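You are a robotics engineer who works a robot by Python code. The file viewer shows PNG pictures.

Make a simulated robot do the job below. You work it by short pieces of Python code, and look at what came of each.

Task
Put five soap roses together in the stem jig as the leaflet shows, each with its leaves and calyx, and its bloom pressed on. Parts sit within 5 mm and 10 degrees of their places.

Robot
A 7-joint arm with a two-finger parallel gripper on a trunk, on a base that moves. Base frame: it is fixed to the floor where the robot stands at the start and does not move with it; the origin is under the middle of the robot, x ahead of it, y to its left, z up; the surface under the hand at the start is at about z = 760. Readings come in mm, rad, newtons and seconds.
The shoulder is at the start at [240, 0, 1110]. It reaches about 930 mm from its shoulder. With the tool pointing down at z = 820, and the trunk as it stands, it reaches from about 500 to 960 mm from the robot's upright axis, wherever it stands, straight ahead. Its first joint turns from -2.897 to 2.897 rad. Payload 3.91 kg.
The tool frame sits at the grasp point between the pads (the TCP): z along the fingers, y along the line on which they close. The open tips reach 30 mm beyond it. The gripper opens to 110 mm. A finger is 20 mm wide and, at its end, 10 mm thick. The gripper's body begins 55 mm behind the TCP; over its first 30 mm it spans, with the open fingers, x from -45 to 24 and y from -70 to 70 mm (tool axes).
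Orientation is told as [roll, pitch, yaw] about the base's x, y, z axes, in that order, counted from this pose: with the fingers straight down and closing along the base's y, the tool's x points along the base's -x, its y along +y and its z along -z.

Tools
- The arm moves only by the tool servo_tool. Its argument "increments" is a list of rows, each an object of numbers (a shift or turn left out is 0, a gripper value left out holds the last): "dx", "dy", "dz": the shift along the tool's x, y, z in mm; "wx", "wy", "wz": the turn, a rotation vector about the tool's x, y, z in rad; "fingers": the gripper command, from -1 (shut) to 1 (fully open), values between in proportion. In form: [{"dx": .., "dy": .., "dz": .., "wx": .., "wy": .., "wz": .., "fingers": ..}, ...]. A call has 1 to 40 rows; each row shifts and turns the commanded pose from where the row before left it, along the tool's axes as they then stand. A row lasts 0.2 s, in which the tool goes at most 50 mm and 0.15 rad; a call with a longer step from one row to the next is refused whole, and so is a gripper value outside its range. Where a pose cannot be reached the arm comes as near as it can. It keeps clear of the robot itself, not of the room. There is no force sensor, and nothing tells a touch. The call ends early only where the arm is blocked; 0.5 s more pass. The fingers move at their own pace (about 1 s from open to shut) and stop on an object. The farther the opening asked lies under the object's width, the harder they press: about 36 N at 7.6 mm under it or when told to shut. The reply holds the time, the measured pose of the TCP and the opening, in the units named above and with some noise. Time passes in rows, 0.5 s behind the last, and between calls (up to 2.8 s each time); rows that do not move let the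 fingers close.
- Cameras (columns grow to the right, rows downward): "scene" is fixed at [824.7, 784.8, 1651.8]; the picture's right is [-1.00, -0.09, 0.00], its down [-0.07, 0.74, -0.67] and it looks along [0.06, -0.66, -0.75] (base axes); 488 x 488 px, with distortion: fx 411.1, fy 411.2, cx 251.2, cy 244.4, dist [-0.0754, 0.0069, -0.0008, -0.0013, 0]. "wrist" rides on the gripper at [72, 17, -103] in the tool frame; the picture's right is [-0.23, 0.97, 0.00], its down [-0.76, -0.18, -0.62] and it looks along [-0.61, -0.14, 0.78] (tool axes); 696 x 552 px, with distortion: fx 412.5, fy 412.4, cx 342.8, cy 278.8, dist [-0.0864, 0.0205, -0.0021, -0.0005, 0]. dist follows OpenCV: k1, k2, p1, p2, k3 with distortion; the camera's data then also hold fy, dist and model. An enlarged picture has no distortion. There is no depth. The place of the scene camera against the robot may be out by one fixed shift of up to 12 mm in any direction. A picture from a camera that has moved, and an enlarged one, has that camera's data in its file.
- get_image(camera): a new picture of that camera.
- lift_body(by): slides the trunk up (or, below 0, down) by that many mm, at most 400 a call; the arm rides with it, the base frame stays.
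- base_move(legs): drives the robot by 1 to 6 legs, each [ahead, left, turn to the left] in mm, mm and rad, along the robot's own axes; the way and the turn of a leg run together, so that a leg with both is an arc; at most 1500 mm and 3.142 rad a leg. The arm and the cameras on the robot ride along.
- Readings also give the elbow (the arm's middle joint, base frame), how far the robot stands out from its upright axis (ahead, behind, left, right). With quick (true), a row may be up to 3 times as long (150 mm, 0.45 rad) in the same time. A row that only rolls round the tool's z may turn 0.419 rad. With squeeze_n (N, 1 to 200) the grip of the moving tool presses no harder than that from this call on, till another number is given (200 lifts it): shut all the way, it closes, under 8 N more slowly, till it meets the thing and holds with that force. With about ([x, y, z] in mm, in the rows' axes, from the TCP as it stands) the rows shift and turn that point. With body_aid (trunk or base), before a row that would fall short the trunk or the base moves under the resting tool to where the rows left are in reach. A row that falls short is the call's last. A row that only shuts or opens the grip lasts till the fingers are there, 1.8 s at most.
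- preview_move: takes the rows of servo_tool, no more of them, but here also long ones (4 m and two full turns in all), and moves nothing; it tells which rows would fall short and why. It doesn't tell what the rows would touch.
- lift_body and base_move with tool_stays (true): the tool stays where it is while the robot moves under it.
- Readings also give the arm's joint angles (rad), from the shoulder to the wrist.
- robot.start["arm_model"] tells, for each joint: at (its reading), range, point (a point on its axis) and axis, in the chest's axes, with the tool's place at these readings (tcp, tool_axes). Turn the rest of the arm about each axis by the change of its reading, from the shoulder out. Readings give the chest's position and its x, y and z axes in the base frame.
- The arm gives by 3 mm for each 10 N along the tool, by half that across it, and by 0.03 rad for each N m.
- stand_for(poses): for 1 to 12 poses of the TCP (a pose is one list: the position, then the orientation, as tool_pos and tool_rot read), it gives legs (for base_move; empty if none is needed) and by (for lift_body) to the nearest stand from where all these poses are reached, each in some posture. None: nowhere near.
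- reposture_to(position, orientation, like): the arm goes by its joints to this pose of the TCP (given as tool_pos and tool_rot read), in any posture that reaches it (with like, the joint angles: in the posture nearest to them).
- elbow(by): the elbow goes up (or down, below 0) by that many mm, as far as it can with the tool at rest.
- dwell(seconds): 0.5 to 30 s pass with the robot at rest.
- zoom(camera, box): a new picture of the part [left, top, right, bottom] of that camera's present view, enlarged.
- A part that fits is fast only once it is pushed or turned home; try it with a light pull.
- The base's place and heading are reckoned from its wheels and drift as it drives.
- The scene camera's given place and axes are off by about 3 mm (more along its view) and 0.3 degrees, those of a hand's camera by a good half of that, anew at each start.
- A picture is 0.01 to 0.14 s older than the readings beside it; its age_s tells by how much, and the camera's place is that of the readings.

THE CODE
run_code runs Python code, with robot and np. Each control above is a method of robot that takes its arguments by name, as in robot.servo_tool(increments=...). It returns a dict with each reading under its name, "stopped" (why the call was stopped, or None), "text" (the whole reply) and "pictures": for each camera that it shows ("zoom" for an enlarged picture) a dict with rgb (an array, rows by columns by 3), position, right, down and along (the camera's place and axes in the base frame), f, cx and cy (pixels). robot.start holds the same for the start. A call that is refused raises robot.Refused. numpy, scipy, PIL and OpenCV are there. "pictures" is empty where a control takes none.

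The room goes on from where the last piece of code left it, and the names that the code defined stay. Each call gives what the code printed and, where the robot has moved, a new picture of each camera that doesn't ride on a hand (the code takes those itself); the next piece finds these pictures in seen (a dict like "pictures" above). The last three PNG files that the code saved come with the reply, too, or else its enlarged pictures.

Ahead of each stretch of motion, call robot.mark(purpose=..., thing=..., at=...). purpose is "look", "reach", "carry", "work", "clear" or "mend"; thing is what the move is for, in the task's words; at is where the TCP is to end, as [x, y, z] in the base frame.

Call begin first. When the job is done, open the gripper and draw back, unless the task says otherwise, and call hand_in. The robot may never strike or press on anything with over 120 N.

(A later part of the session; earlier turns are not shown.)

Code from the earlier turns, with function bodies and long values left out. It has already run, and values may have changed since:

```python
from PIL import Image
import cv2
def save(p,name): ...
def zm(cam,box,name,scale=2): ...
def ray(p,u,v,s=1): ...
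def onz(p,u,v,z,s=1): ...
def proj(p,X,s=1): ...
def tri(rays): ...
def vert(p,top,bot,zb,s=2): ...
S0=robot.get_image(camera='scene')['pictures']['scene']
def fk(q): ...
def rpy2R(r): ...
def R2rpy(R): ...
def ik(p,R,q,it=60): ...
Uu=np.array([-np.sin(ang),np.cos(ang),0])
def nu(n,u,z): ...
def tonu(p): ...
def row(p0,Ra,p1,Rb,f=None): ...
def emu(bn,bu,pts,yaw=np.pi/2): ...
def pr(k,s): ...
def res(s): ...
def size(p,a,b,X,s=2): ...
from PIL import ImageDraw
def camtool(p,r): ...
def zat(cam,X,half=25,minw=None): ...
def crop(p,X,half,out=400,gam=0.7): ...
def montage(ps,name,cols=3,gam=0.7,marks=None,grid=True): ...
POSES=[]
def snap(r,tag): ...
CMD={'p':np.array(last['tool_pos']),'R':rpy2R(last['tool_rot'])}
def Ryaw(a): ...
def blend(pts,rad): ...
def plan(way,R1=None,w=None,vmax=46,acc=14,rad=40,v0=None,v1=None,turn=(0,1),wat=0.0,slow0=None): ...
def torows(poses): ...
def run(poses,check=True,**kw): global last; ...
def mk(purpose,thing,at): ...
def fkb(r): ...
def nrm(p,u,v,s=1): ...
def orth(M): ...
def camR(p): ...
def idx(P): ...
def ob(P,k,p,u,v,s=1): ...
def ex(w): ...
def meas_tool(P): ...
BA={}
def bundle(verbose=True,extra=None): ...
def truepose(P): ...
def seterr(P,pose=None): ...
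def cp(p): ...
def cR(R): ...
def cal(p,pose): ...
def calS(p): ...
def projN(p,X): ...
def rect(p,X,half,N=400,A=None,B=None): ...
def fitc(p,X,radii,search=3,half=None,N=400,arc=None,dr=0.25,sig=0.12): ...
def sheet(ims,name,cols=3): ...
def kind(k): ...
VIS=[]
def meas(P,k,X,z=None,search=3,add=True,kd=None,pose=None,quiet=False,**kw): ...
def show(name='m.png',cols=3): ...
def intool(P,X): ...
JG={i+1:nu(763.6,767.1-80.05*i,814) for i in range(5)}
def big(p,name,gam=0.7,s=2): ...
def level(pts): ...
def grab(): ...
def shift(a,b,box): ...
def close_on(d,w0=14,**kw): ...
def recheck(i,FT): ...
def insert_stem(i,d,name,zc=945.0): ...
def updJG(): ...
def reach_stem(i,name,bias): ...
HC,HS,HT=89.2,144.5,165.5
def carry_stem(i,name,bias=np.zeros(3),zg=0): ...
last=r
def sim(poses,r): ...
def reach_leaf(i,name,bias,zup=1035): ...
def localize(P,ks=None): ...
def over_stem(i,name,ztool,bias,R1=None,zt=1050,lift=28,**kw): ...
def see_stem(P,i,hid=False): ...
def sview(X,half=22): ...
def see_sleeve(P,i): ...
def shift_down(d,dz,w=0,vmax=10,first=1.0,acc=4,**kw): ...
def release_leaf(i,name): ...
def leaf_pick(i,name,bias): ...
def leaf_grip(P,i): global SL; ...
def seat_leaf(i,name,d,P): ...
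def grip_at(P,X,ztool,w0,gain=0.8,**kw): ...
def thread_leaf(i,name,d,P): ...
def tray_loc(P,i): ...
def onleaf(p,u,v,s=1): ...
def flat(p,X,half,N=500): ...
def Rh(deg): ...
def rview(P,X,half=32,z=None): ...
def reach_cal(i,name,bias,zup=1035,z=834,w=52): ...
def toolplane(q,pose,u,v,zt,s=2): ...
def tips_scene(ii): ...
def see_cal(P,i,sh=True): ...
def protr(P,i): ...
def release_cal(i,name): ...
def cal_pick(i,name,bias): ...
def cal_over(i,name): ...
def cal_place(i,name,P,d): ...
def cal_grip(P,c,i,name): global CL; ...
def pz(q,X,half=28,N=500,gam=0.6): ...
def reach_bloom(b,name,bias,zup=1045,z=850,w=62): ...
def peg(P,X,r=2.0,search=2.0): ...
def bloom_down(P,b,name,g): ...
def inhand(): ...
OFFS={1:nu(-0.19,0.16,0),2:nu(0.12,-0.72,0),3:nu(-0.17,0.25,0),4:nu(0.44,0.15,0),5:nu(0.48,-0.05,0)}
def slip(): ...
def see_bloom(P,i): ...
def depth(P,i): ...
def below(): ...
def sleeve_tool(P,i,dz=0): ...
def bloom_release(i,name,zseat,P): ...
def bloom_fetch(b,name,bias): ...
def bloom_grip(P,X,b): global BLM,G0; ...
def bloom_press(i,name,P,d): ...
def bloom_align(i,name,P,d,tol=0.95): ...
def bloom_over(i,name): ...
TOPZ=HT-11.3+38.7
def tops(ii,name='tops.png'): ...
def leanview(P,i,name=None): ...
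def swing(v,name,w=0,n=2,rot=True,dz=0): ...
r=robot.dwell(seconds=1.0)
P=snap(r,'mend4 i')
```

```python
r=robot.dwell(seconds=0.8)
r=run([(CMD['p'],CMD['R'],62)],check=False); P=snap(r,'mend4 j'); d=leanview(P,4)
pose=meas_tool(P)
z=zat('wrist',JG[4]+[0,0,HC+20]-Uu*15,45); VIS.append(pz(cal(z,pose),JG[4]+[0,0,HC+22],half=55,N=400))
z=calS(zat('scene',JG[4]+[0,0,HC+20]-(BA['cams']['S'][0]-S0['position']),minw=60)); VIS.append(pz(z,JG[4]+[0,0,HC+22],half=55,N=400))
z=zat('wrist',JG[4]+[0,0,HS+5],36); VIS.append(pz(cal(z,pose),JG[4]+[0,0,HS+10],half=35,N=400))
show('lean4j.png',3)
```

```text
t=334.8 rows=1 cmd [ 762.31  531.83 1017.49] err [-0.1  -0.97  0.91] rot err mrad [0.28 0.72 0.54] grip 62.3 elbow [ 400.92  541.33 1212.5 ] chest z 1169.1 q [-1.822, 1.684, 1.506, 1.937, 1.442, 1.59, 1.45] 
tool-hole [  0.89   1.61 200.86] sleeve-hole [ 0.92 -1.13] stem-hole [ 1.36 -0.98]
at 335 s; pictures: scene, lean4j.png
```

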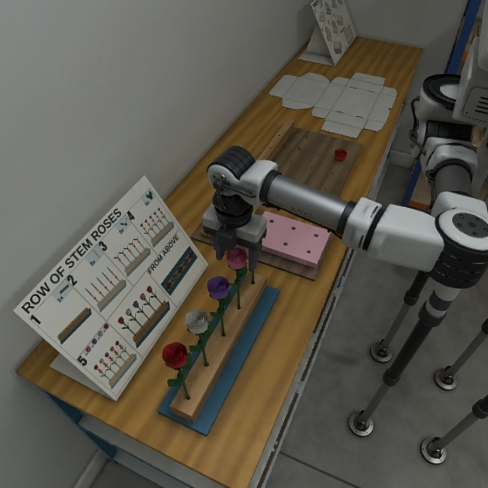

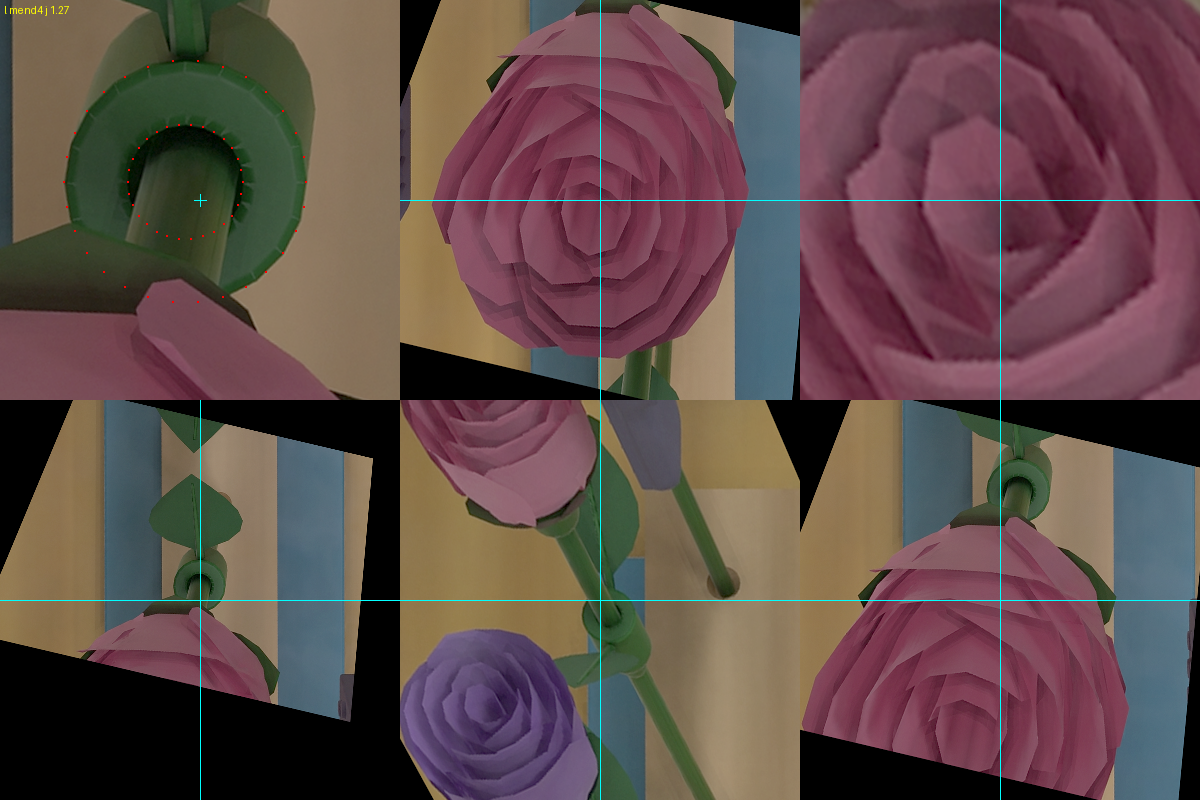

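```python
Pb,X=bloom_fetch(4,'red bloom',nu(-1.0,0,0.5))
```

```text
t=339.6 rows=22 cmd [ 721.05 -191.92  849.5 ] err [-1.38  1.75  0.1 ] rot err mrad [1.  2.  0.5] grip 62.3 elbow [ 813.34  142.48 1161.  ] chest z 1168.2 q [0.026, 1.583, 1.874, 1.908, 1.66, 1.279, -0.374] 
tool [ 720.02 -190.04  850.79]
peg [-0.16  1.78]
bloom in tool [ 0.11 -0.4  81.92]
t=340.9 rows=5 cmd [ 721.24 -192.    815.71] err [ 0.98 -0.03  0.29] rot err mrad [1.  2.  0.5] grip 62.3 elbow [ 815.52  136.25 1140.4 ] chest z 1168.2 q [0.042, 1.536, 1.93, 1.871, 1.716, 1.239, -0.374] 
bloom in tool [-0.03  0.46 47.31] [ 721.27 -191.92  816.18]
at 341 s; pictures: scene, w.png, m.png
```

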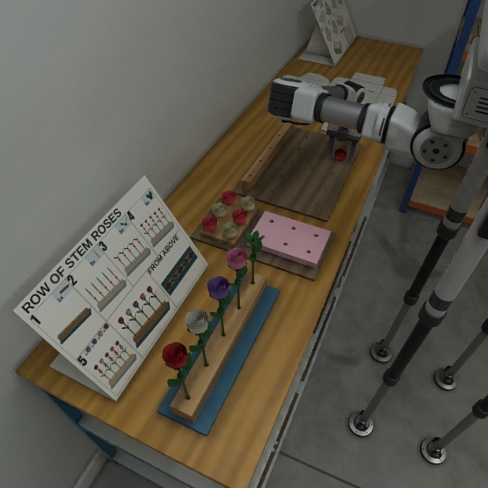

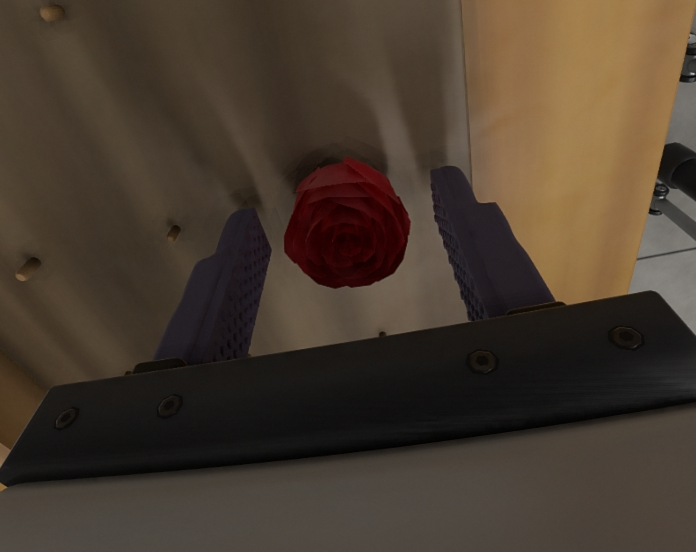

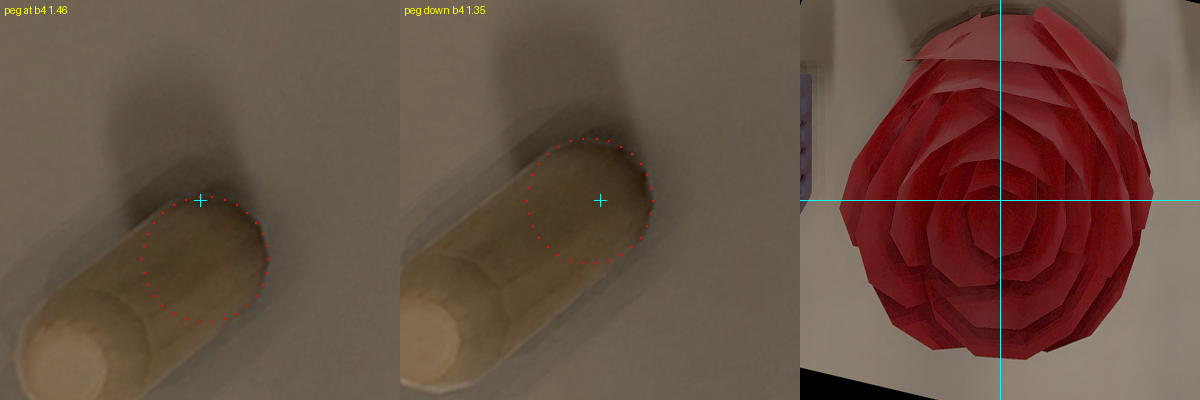

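```python
Ph=bloom_grip(Pb,X,4); P,d=bloom_over(5,'red bloom')
```

```text
t=342.7 rows=2 cmd [ 721.24 -192.    815.71] err [ 0.57 -0.07 -0.61] rot err mrad [1.  1.  0.5] grip 43.1 elbow [ 815.52  136.25 1140.4 ] chest z 1168.2 q [0.044, 1.536, 1.93, 1.871, 1.716, 1.239, -0.375] 
bloom foot in tool [ 0.03  0.34 46.35] [ 720.74 -191.77  815.22]
t=347.4 rows=21 cmd [ 762.23  449.5  1035.72] err [-0.74  1.02  0.58] rot err mrad [1.  1.  0.5] grip 43.1 elbow [ 408.28  537.86 1233.8 ] chest z 1168.9 q [-1.796, 1.737, 1.463, 2.129, 1.374, 1.574, 1.227] 
slip [0.02 0.03] sleeve-hole [-0.29  0.39] stem - bloom [0.42 0.02] foot over tip 6.9
at 347 s; pictures: scene, m0.png, w.png, m.png
```

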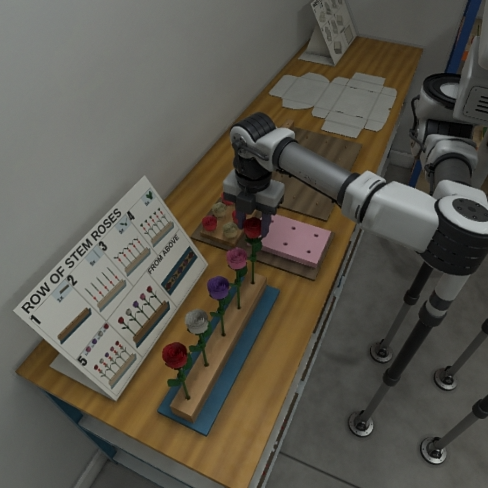

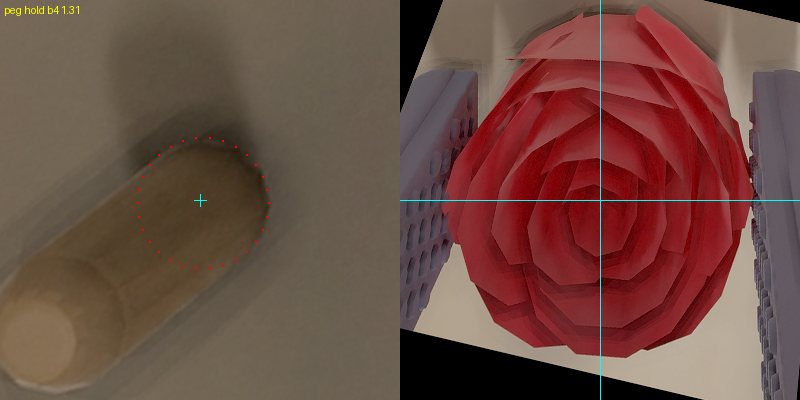

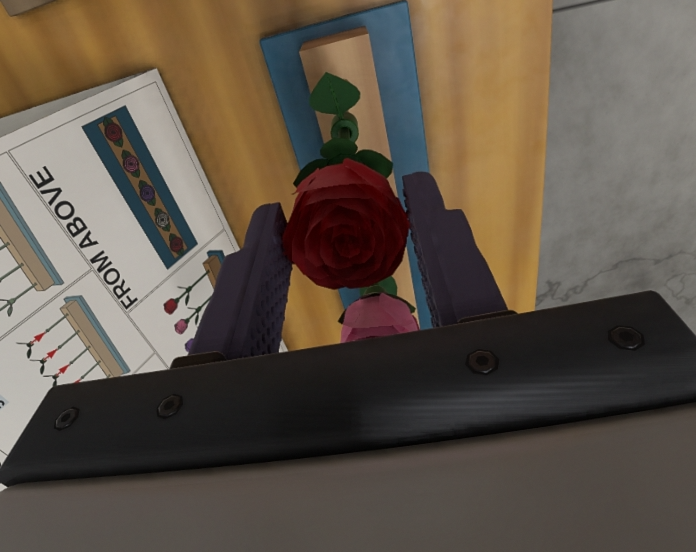

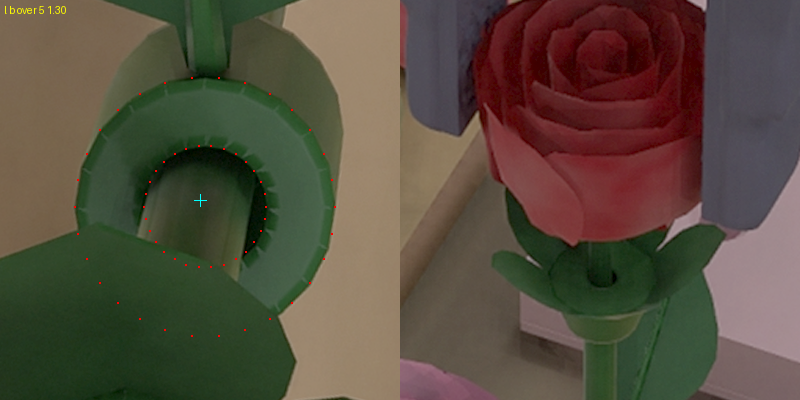

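```python
def bloom_release(i,name,zseat,P):
    p,R=meas_tool(P)
    l=meas(P,'l',JG[i]+[0,0,HC+14+p[2]-zseat],search=2.6,add=False,radii=[7.42,3.55],dr=0.1,arc=(170,380),quiet=True); VIS.clear()
    b=p+R@BLM; off=(b-JG[i])*[1,1,0]; print('bloom-hole',tonu(off),'sleeve-hole',tonu(l+OFFS[i]-JG[i]))
    T=CMD['p']-0.7*off; T[2]-=p[2]-zseat-0.3; mk('work',name,T)
    r=run(plan([T],w=0,vmax=5,acc=4,v0=4,v1=3),check=False); P=snap(r,f'b set {i}'); print('depth',depth(P,i),'z over seat',meas_tool(P)[0][2]-zseat)
    leanview(P,i,'set5.png'); return P
P=bloom_press(5,'red bloom',P,d)
```

```text
t=348.4 rows=4 cmd [ 762.35  449.51 1021.87] err [-0.42  0.96  0.03] rot err mrad [-1.   2.   0.5] grip 43.1 elbow [ 409.21  539.45 1227.8 ] chest z 1168.9 q [-1.791, 1.721, 1.492, 2.133, 1.401, 1.559, 1.223] 
depth 7.2 slip 0.04
t=349.3 rows=3 cmd [ 762.35  449.51 1011.27] err [-0.91 -0.06  7.13] rot err mrad [ 1.  -2.  -1.5] grip 43.1 elbow [ 412.05  541.61 1221.4 ] chest z 1170.2 q [-1.794, 1.714, 1.501, 2.14, 1.414, 1.548, 1.222] 
depth 10.5 slip 0.04 lag 7.5
t=350.2 rows=3 cmd [ 762.35  449.51 1022.73] err [ 0.17  1.38 -0.13] rot err mrad [ 0.   1.  -0.5] grip 43.1 elbow [ 410.44  539.25 1227.1 ] chest z 1169.4 q [-1.791, 1.721, 1.491, 2.131, 1.4, 1.559, 1.227] 
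rose by 4.3 sleeve in hand view [0.01 0.83] [0.08 0.91] if loose it would shift by 1.5
bloom-hole [1.46 1.16 0.  ] sleeve-hole [  1.04   1.1  107.48]
t=350.9 rows=1 cmd [ 761.33  448.7  1018.75] err [ 0.18 -0.07  1.45] rot err mrad [ 2.   1.  -0.5] grip 43.1 elbow [ 410.07  540.61 1225.5 ] chest z 1169.5 q [-1.792, 1.717, 1.497, 2.14, 1.407, 1.553, 1.22] 
depth 8.587861208001755 z over seat 1.9080280651305657
tool-hole [  0.11  -0.98 203.26] sleeve-hole [-0.59 -0.14] stem-hole [-0.11 -0.19]
at 351 s; pictures: scene, pull.png, set5.png
```

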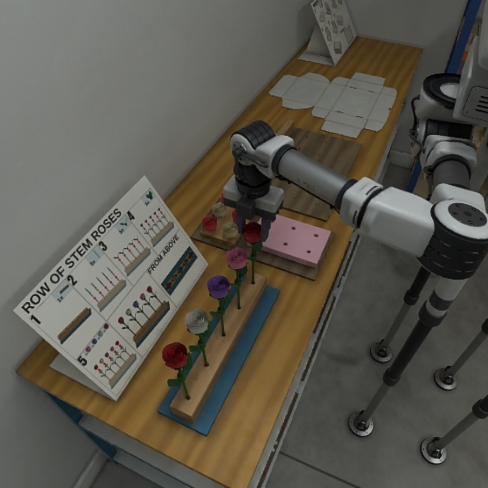

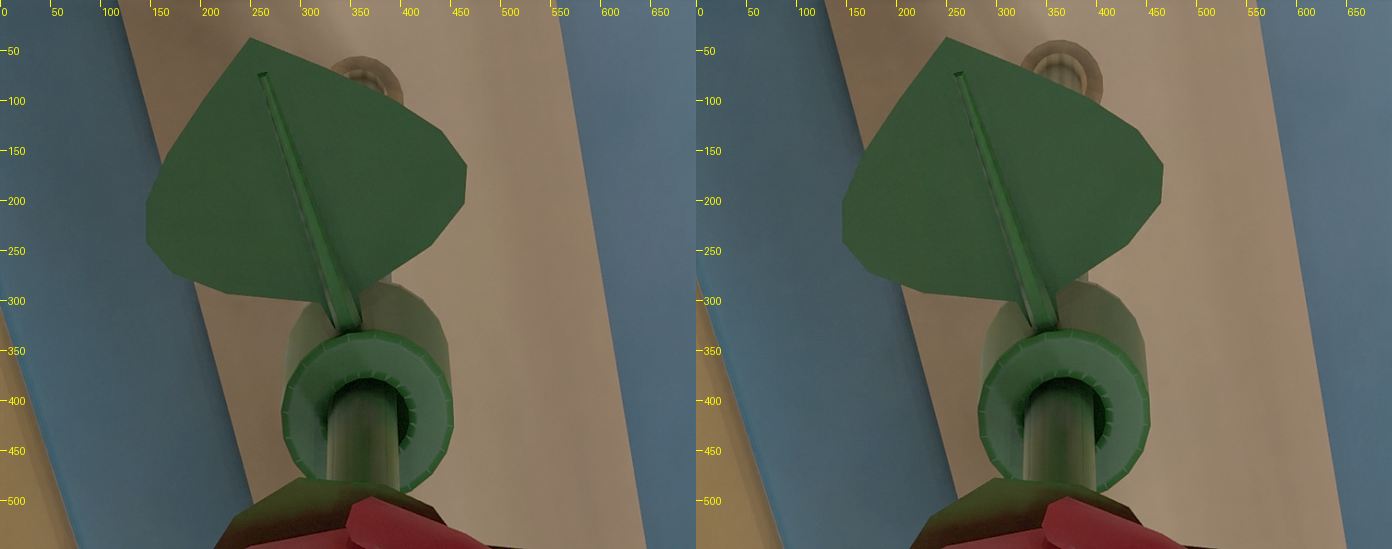

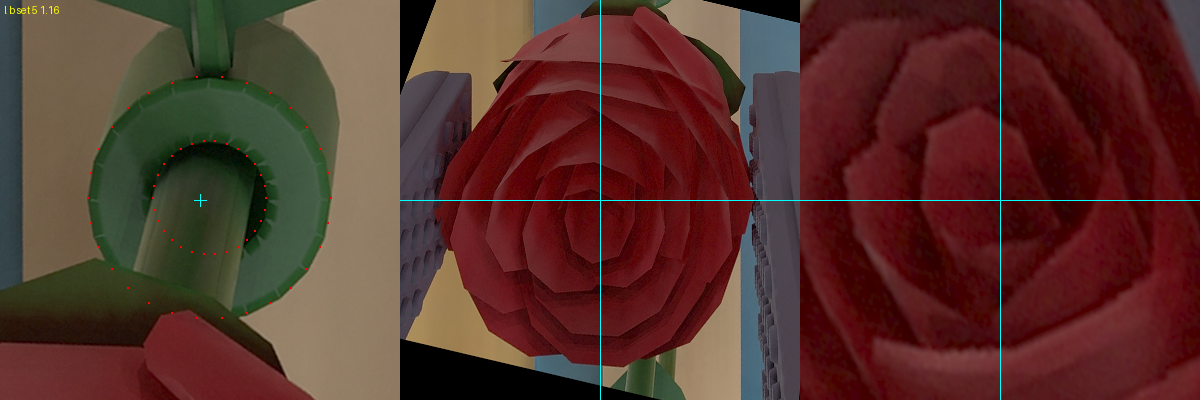

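```python
T=CMD['p']+nu(-0.3,0.3,-1.3); mk('carry','red rose',T)
r=run([(T,CMD['R'],0)],check=False,squeeze_n=4); P=snap(r,'set5 a'); d=leanview(P,5,'set5a.png')
```

```text
t=351.9 rows=1 cmd [ 761.03  449.   1017.45] err [0.02 1.26 2.05] rot err mrad [-0.  -0.  -0.5] grip 43.2 elbow [ 406.9   541.51 1224.1 ] chest z 1169.5 q [-1.796, 1.716, 1.499, 2.138, 1.41, 1.55, 1.223] 
tool-hole [ -0.48   0.02 202.15] sleeve-hole [-1.14  0.24] stem-hole [-0.66  0.19]
at 352 s; pictures: scene, set5a.png
```

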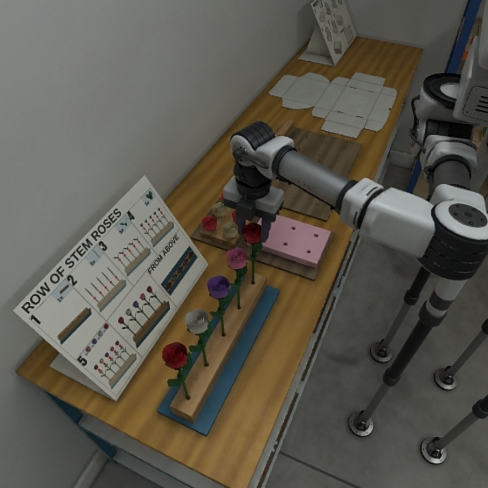

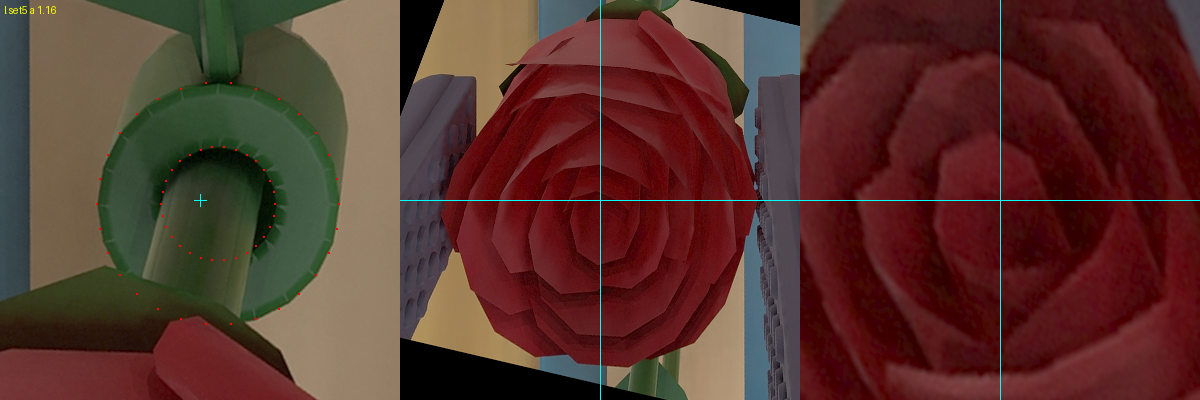

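```python
mk('clear','red rose',CMD['p']); r=run([(CMD['p'],CMD['R'],46.3)],check=False); P=snap(r,'set5 b'); d=leanview(P,5)
r=robot.dwell(seconds=1.2); P=snap(r,'set5 c'); print(r['grip_width']); d=leanview(P,5,'set5c.png')
```

```text
t=352.7 rows=1 cmd [ 761.03  449.   1017.45] err [0.85 0.71 0.45] rot err mrad [-0.  -0.  -0.5] grip 54.3 elbow [ 406.9   541.51 1224.1 ] chest z 1169.5 q [-1.796, 1.714, 1.501, 2.14, 1.41, 1.55, 1.223] 
tool-hole [  0.29  -0.09 201.19] sleeve-hole [ 0.03 -0.53] stem-hole [ 0.51 -0.58]
47.5
tool-hole [  0.17  -0.08 201.19] sleeve-hole [ 0.18 -0.34] stem-hole [ 0.66 -0.39]
at 354 s; pictures: scene, set5c.png
```

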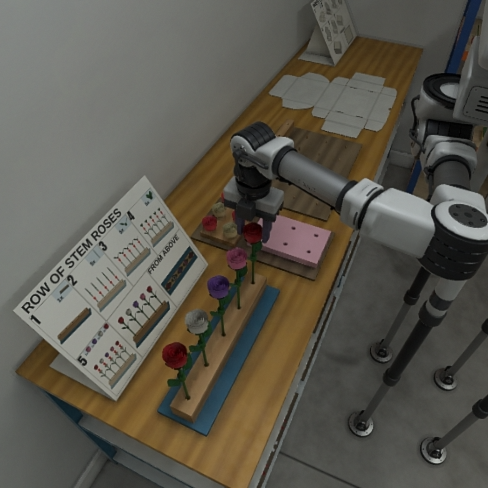

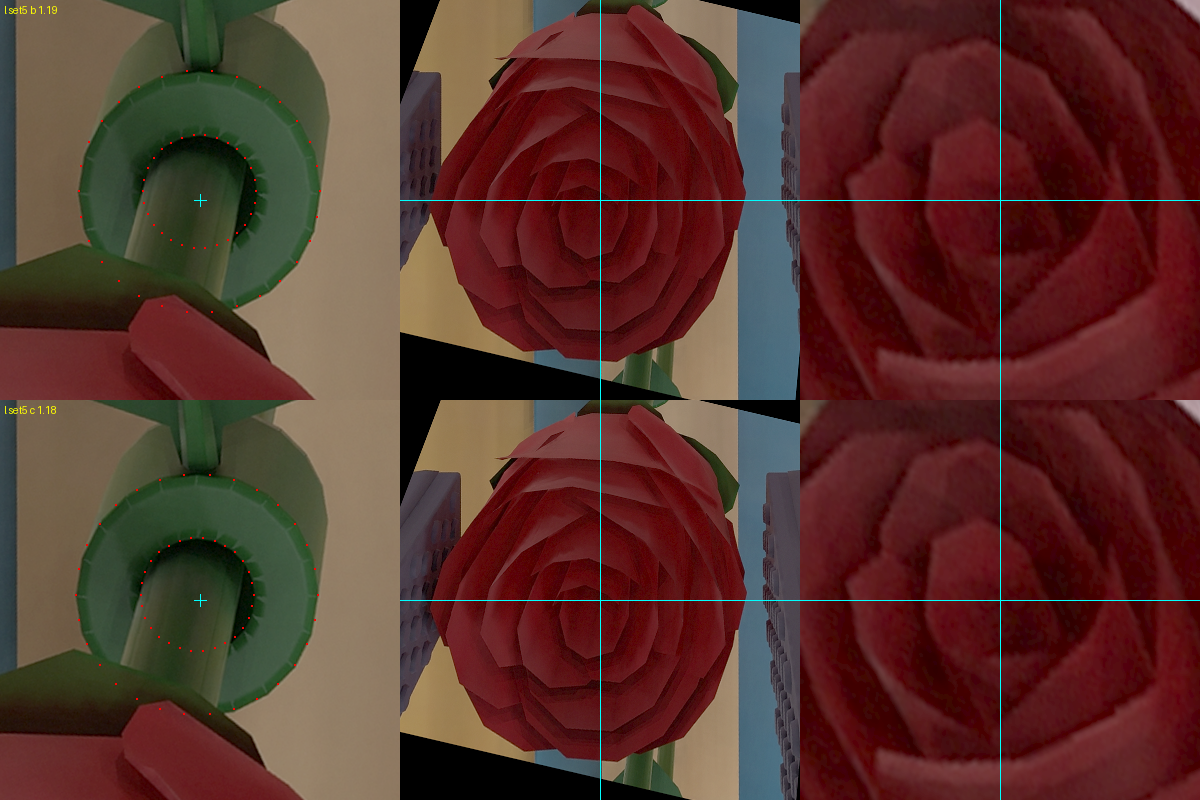

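```python
print('scene cam',tonu(BA['cams']['S'][0]),TOPZ)
tops([1,2,3,4,5],'tops_c.png')
off=(BA['cams']['S'][0]-S0['position'])
ims=[]
for i in range(1,6):
    z=calS(zat('scene',JG[i]+[0,0,130]-off,minw=70)); q=crop(z,JG[i]+[0,0,135],62,400); VIS.append(Image.fromarray((255*(q['rgb']/255.)**0.6).astype(np.uint8)))
show('five.png',3)
p=robot.zoom(camera='scene',box=[130,205,320,395])['pictures']['zoom']; big(p,'row.png',gam=0.7,s=2)
```

```text
scene cam [ 509.72 1005.13 1639.96] 192.89999999999998
at 354 s; pictures: five.png, row.png
```

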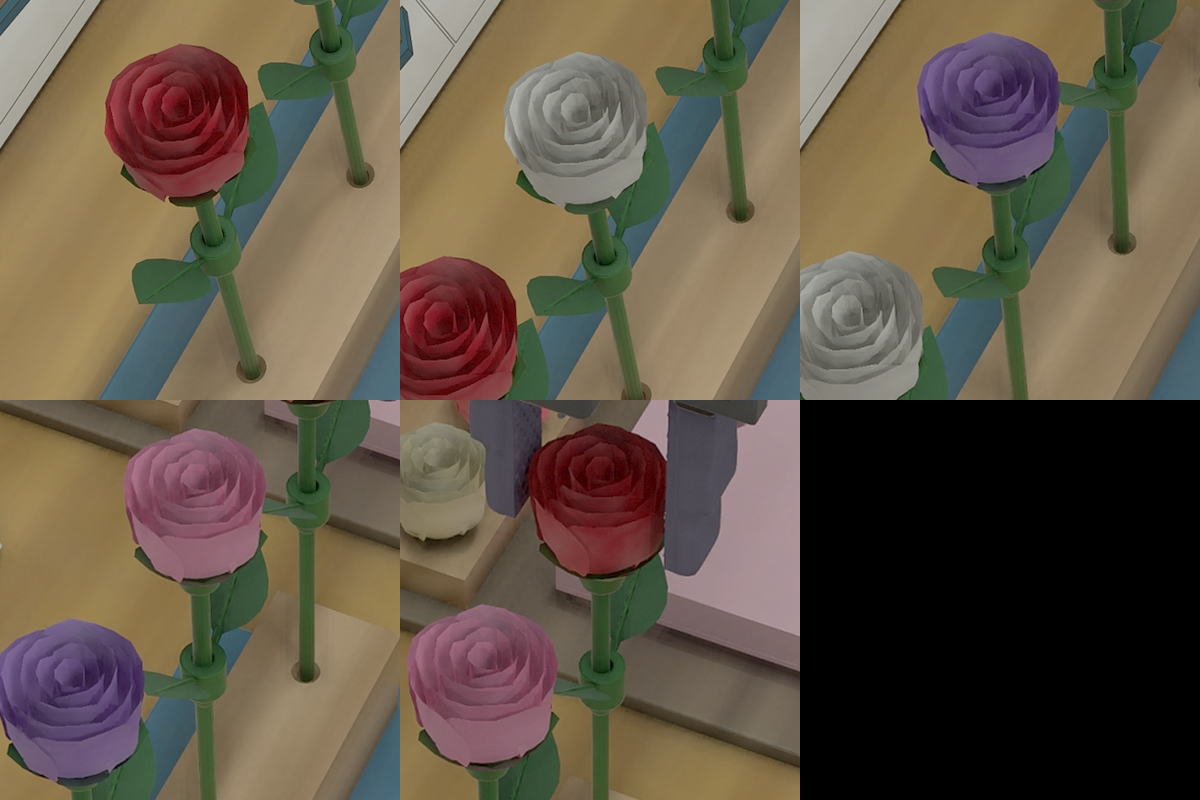

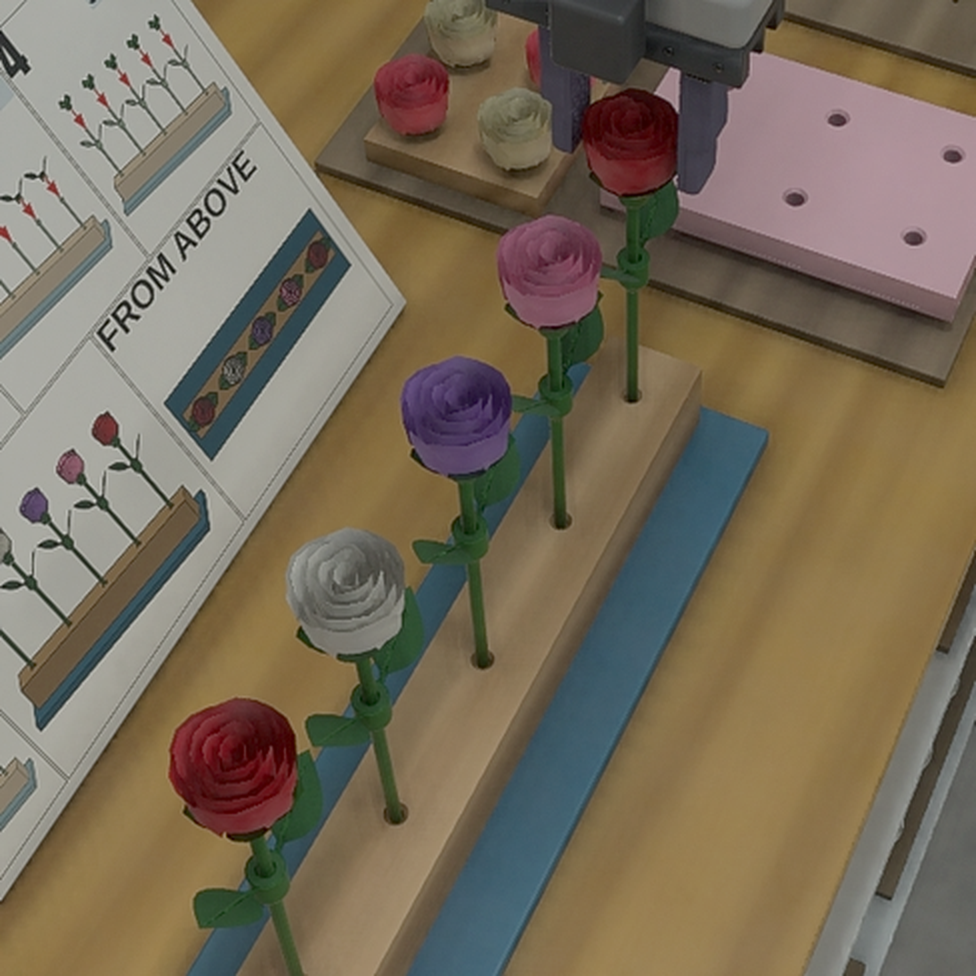

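```python
tops([1,2,3,4,5],'tops_d.png')
# the +u leaf of rose 5, from the hand's earlier picture over rose 4
Pw=[q for q in POSES if q['tag']=='mend4 j'][0]
qw=cal(Pw['w'],meas_tool(Pw))
ZS={}
for i in range(1,6):
    X=JG[i]+[0,0,HC+22]+Uu*22; z=calS(zat('scene',X-off,minw=50)); ZS[i]=z
    im=Image.fromarray((255*(rect(z,JG[i]+[0,0,HC+30]+Uu*20,30,420)/255.)**0.6).astype(np.uint8)); dr=ImageDraw.Draw(im); dr.line([210,0,210,420],fill='cyan'); dr.line([0,210,420,210],fill='cyan'); dr.text((4,4),f'leaf {i}, 7 px/mm',fill='yellow'); VIS.append(im)
im=Image.fromarray((255*(rect(qw,JG[5]+[0,0,HC+30]+Uu*20,30,420)/255.)**0.6).astype(np.uint8)); dr=ImageDraw.Draw(im); dr.line([210,0,210,420],fill='cyan'); dr.line([0,210,420,210],fill='cyan'); VIS.append(im)
show('leafs.png',3); print(tonu(qw['position']-JG[5]), tonu(BA['cams']['S'][0]-JG[5]))
```

```text
[-15.1    8.44 304.38] [-251.51  555.35  822.59]
at 354 s; pictures: leafs.png
```

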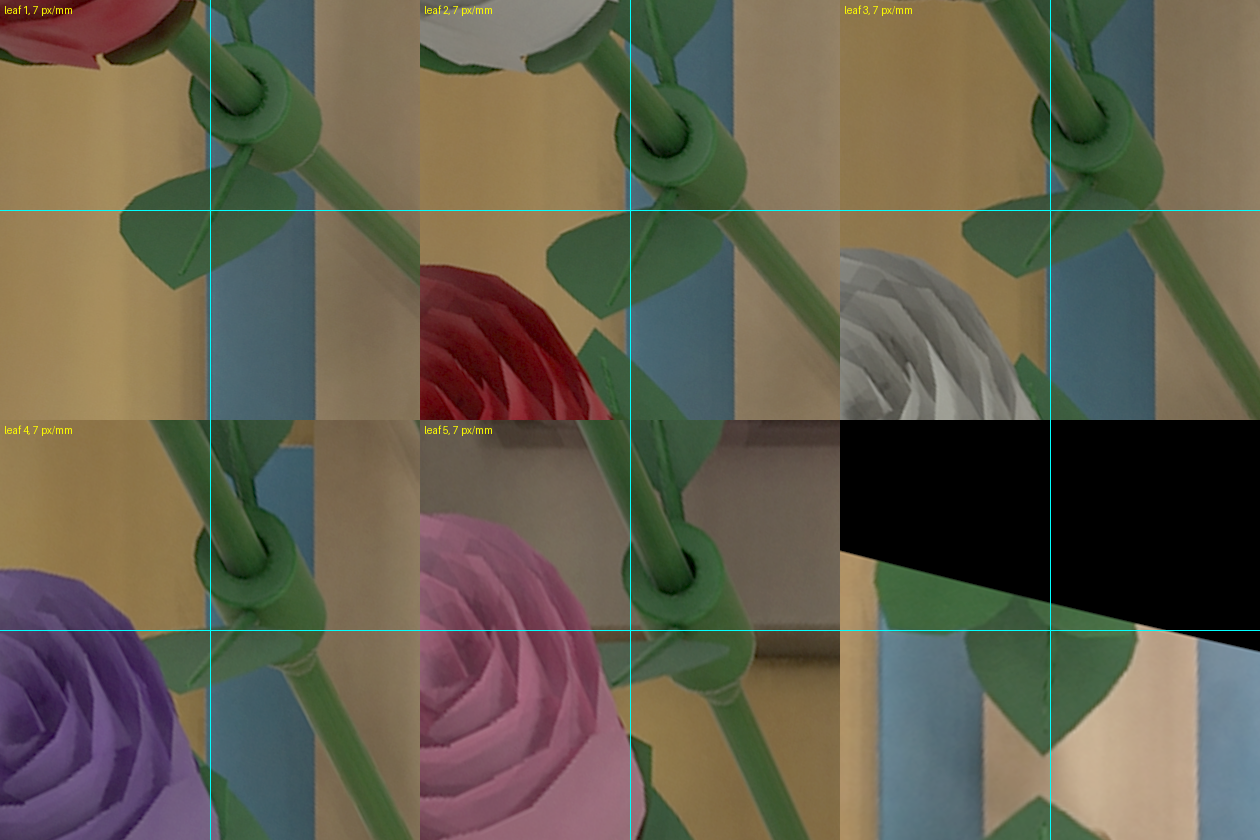

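```python
p=CMD['p'].copy(); T=nu(690,400,1130); mk('clear','red rose',T)
poses=[(p,CMD['R'],70)]+plan([np.r_[p[:2],1085],T],w=70,rad=30,acc=9,vmax=36,v0=3,v1=4)
poses=[(a,b,70 if a[2]<1062 else 110) for a,b,c in poses]
r=run(poses,squeeze_n=200)
P=snap(r,'clear'); save(P['w'],'w_end.png')
def tops2(ii,name):
    for i in ii:
        X=JG[i]+nu(-0.85,-0.2,TOPZ); z=calS(zat('scene',X-off,minw=50))
        im=Image.fromarray((255*(rect(z,X,14,420)/255.)**0.6).astype(np.uint8)); dr=ImageDraw.Draw(im)
        dr.line([210,0,210,420],fill='cyan'); dr.line([0,210,420,210],fill='cyan'); dr.ellipse([210-75,210-75,210+75,210+75],outline='yellow'); dr.text((4,4),f'rose {i}, 15 px per mm',fill='yellow'); VIS.append(im)
    show(name,3)
tops2([1,2,3,4,5],'tops_e.png')
```

```text
t=357.0 rows=9 cmd [ 690.  400. 1130.] err [-1.12  0.03 -0.6 ] rot err mrad [-1.  -5.   0.5] grip 110.0 elbow [ 347.45  514.9  1271.7 ] chest z 1169.5 q [-1.974, 1.826, 1.154, 2.306, 1.101, 1.689, 1.154]
at 357 s; pictures: scene, w_end.png, tops_e.png
```

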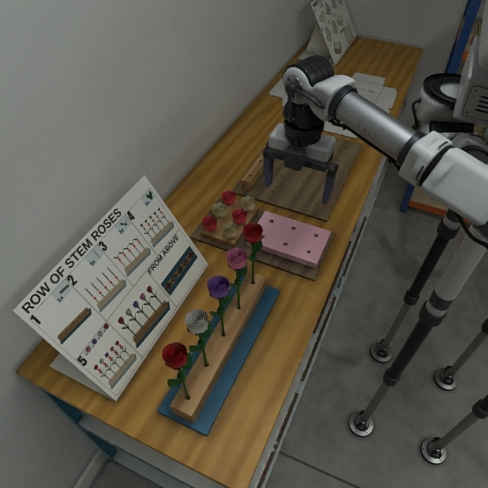

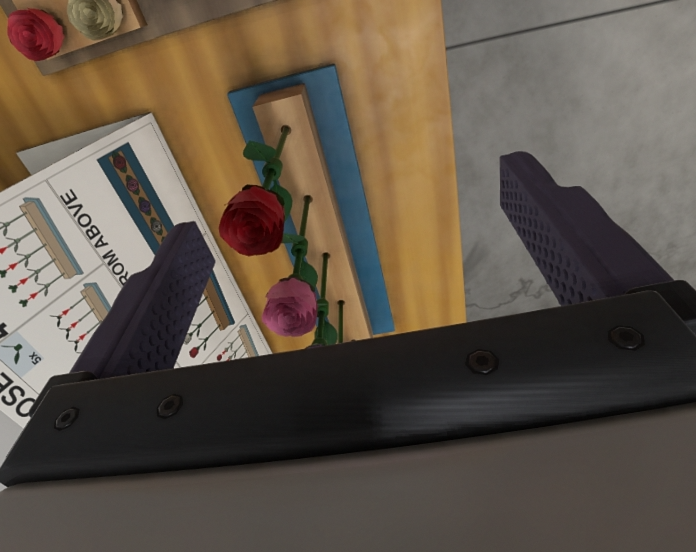

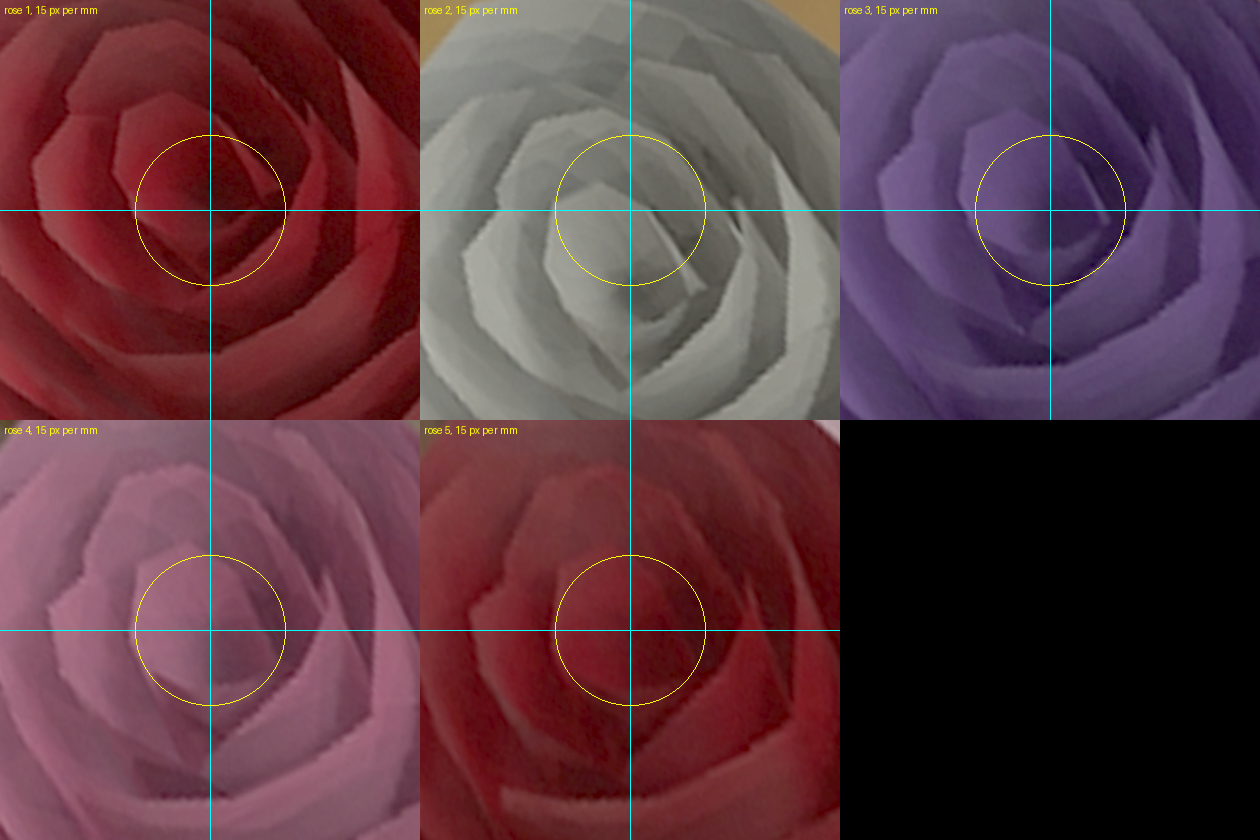

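```python
def ring(i):
    X=JG[i]+nu(-0.85,-0.2,TOPZ); z=calS(zat('scene',X-off,minw=50)); return rect(z,X,14,420).astype(np.float32).sum(2)
def sh(a,b):
    t=a[80:340,80:340]; m=cv2.matchTemplate(b,t,cv2.TM_CCOEFF_NORMED); y,x=np.unravel_index(m.argmax(),m.shape); return round(-(x-80)/15,2),round((y-80)/15,2),round(float(m.max()),2)
A={i:ring(i) for i in range(1,6)}
for s in (1.0,4.0):
    robot.dwell(seconds=s); print([sh(A[i],ring(i)) for i in range(1,6)])
tops2([1,2,3,4,5],'tops_f.png')
```

```text
[(np.float64(0.0), np.float64(0.0), 1.0), (np.float64(0.0), np.float64(0.0), 1.0), (np.float64(0.0), np.float64(0.0), 1.0), (np.float64(0.0), np.float64(0.0), 1.0), (np.float64(0.0), np.float64(0.0), 0.99)]
[(np.float64(0.0), np.float64(0.0), 1.0), (np.float64(0.0), np.float64(0.0), 1.0), (np.float64(0.0), np.float64(0.0), 1.0), (np.float64(0.0), np.float64(0.0), 1.0), (np.float64(0.0), np.float64(0.0), 0.99)]
at 362 s; pictures: scene, tops_f.png
```

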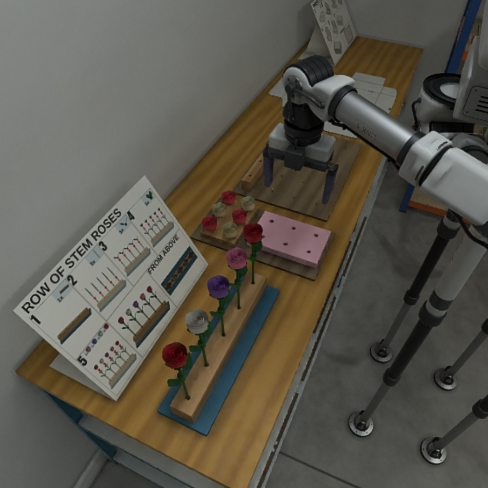

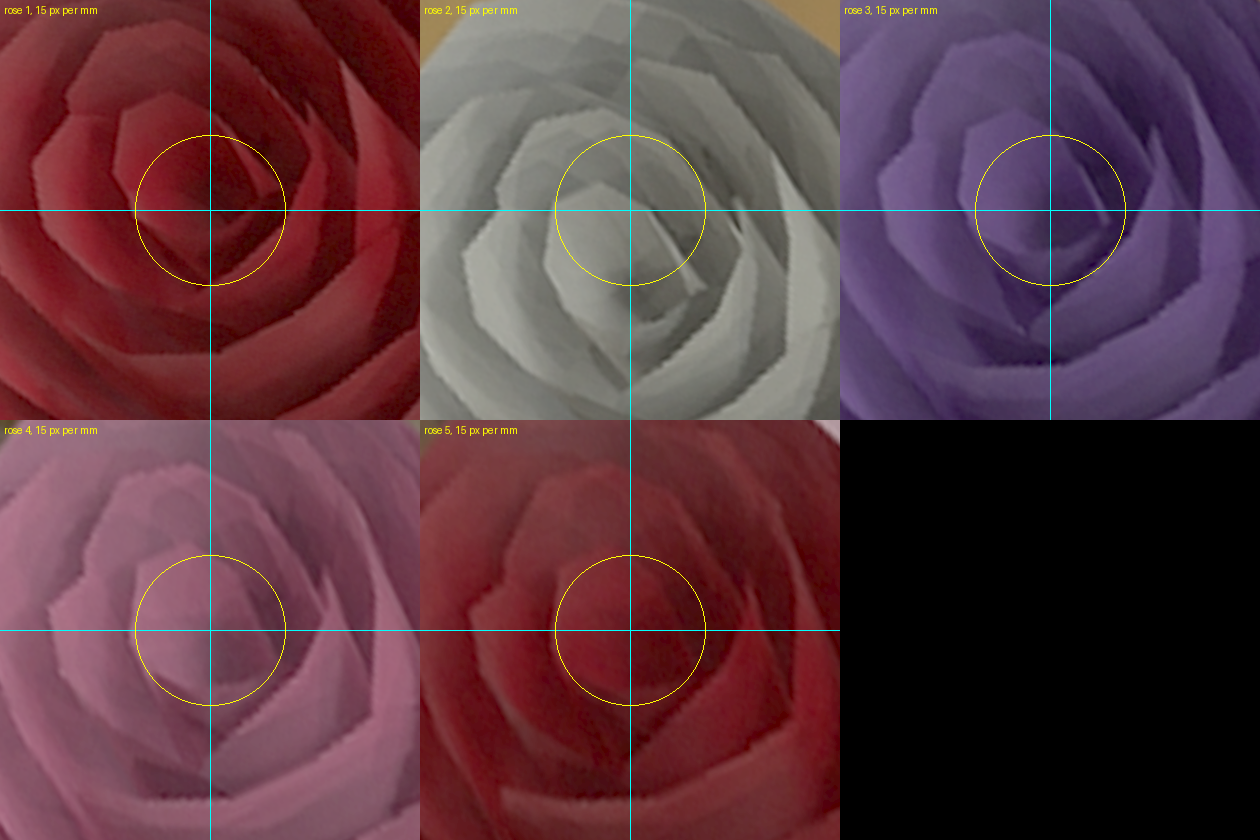

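```python
now=robot.get_image(camera='scene')['pictures']['scene']; st=robot.start['pictures']['scene']
Image.fromarray(np.hstack([st['rgb'],now['rgb']])).resize((1708,854),Image.LANCZOS).save('cmp.png')
P=snap(last,'end'); pose=meas_tool(P)
for i in (5,4):
    z=cal(zat('wrist',JG[i]+[0,0,150],50),pose); q=crop(z,JG[i]+[0,0,150],50,400); VIS.append(Image.fromarray((255*(q['rgb']/255.)**0.6).astype(np.uint8)))
z=calS(zat('scene',JG[5]+[0,0,150]-off,minw=60)); q=crop(z,JG[5]+[0,0,150],45,400); VIS.append(Image.fromarray((255*(q['rgb']/255.)**0.6).astype(np.uint8)))
for i in (5,4,3):
    z=cal(zat('wrist',JG[i]+[0,0,TOPZ],36),pose); VIS.append(pz(z,JG[i]+[0,0,TOPZ],half=28,N=400))
show('endw.png',3)
```

```text
at 362 s; pictures: cmp.png, endw.png
```

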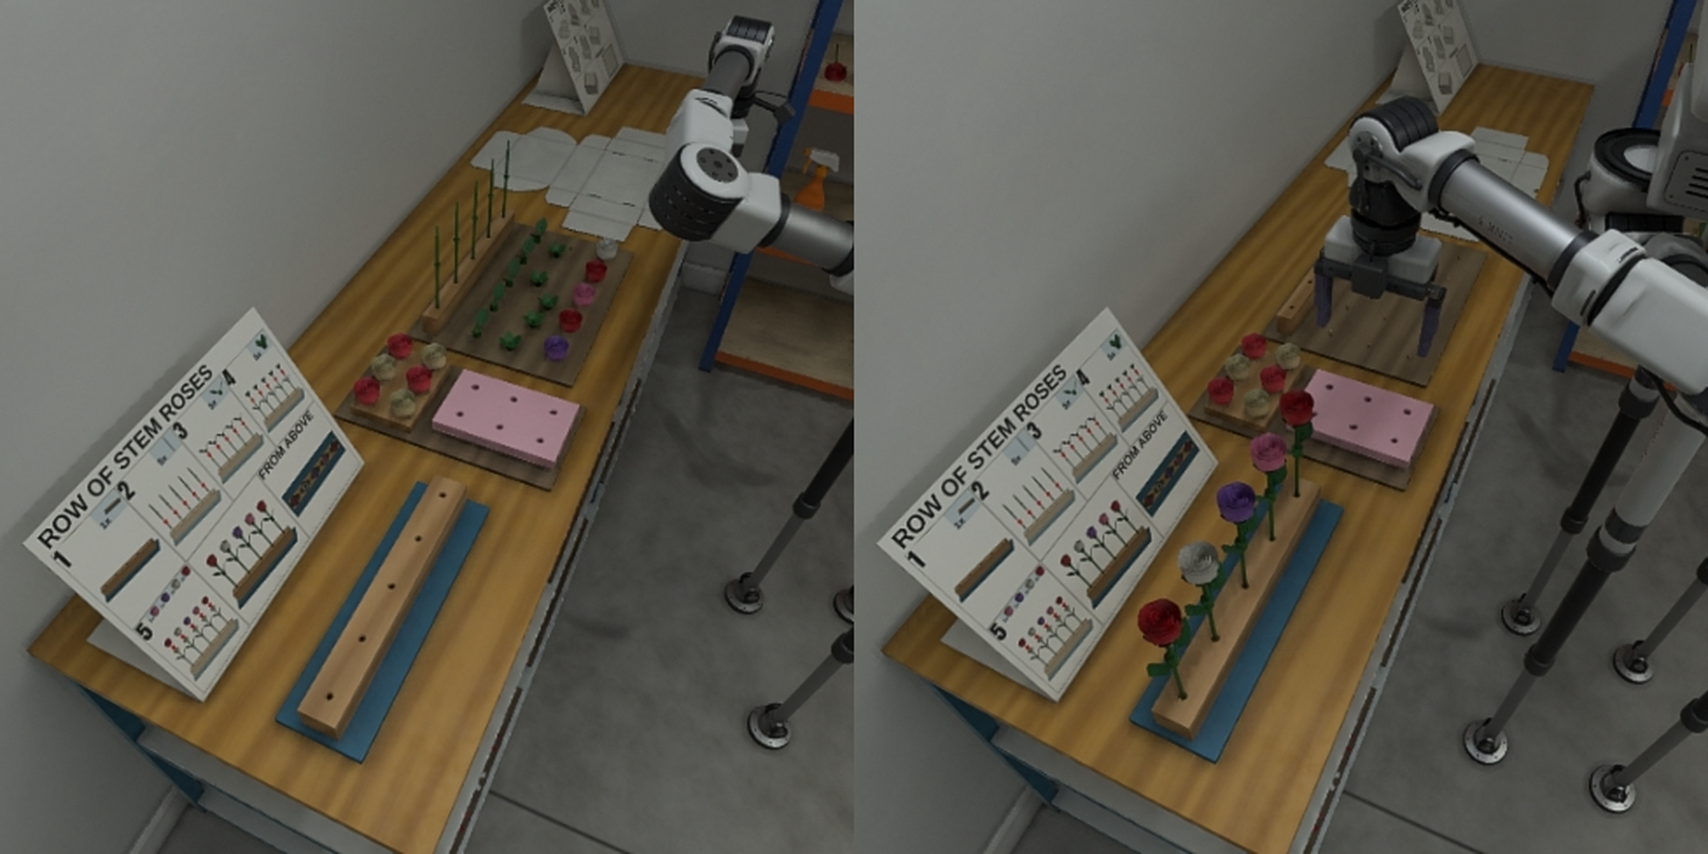

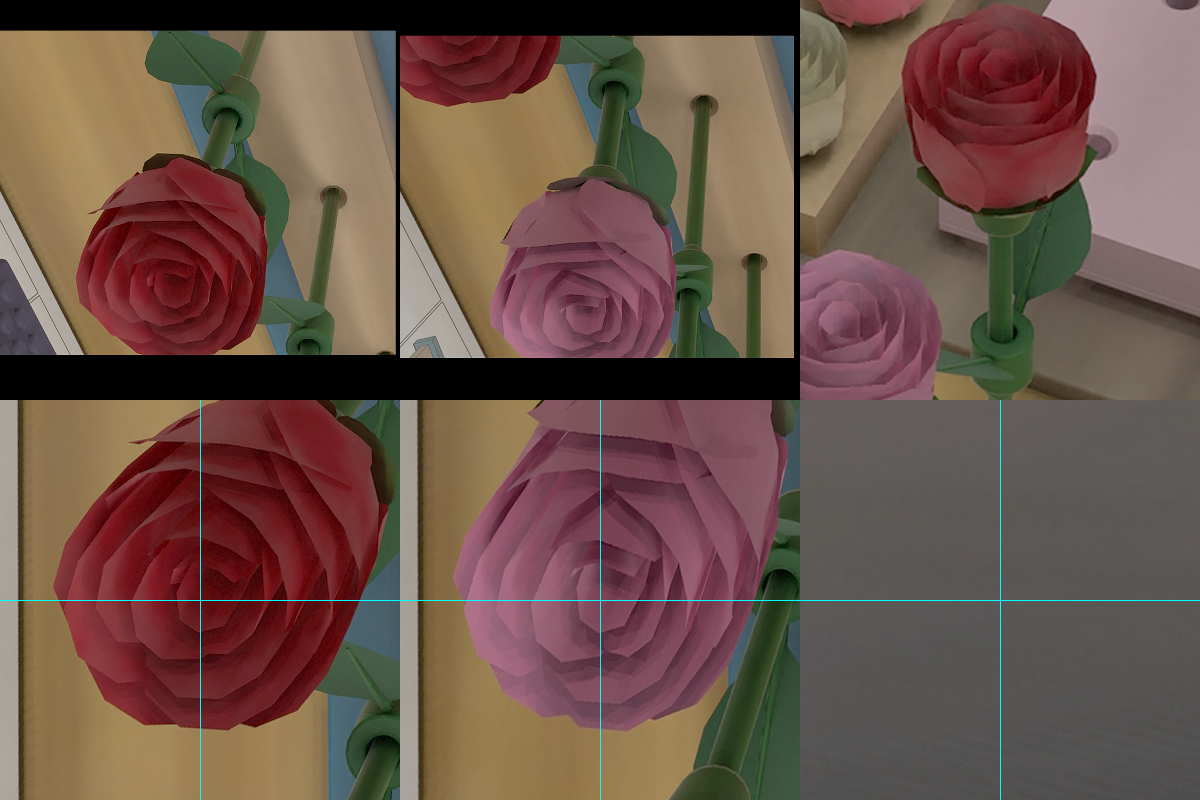

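Request:
hand_in()

```text
Handed in.
```

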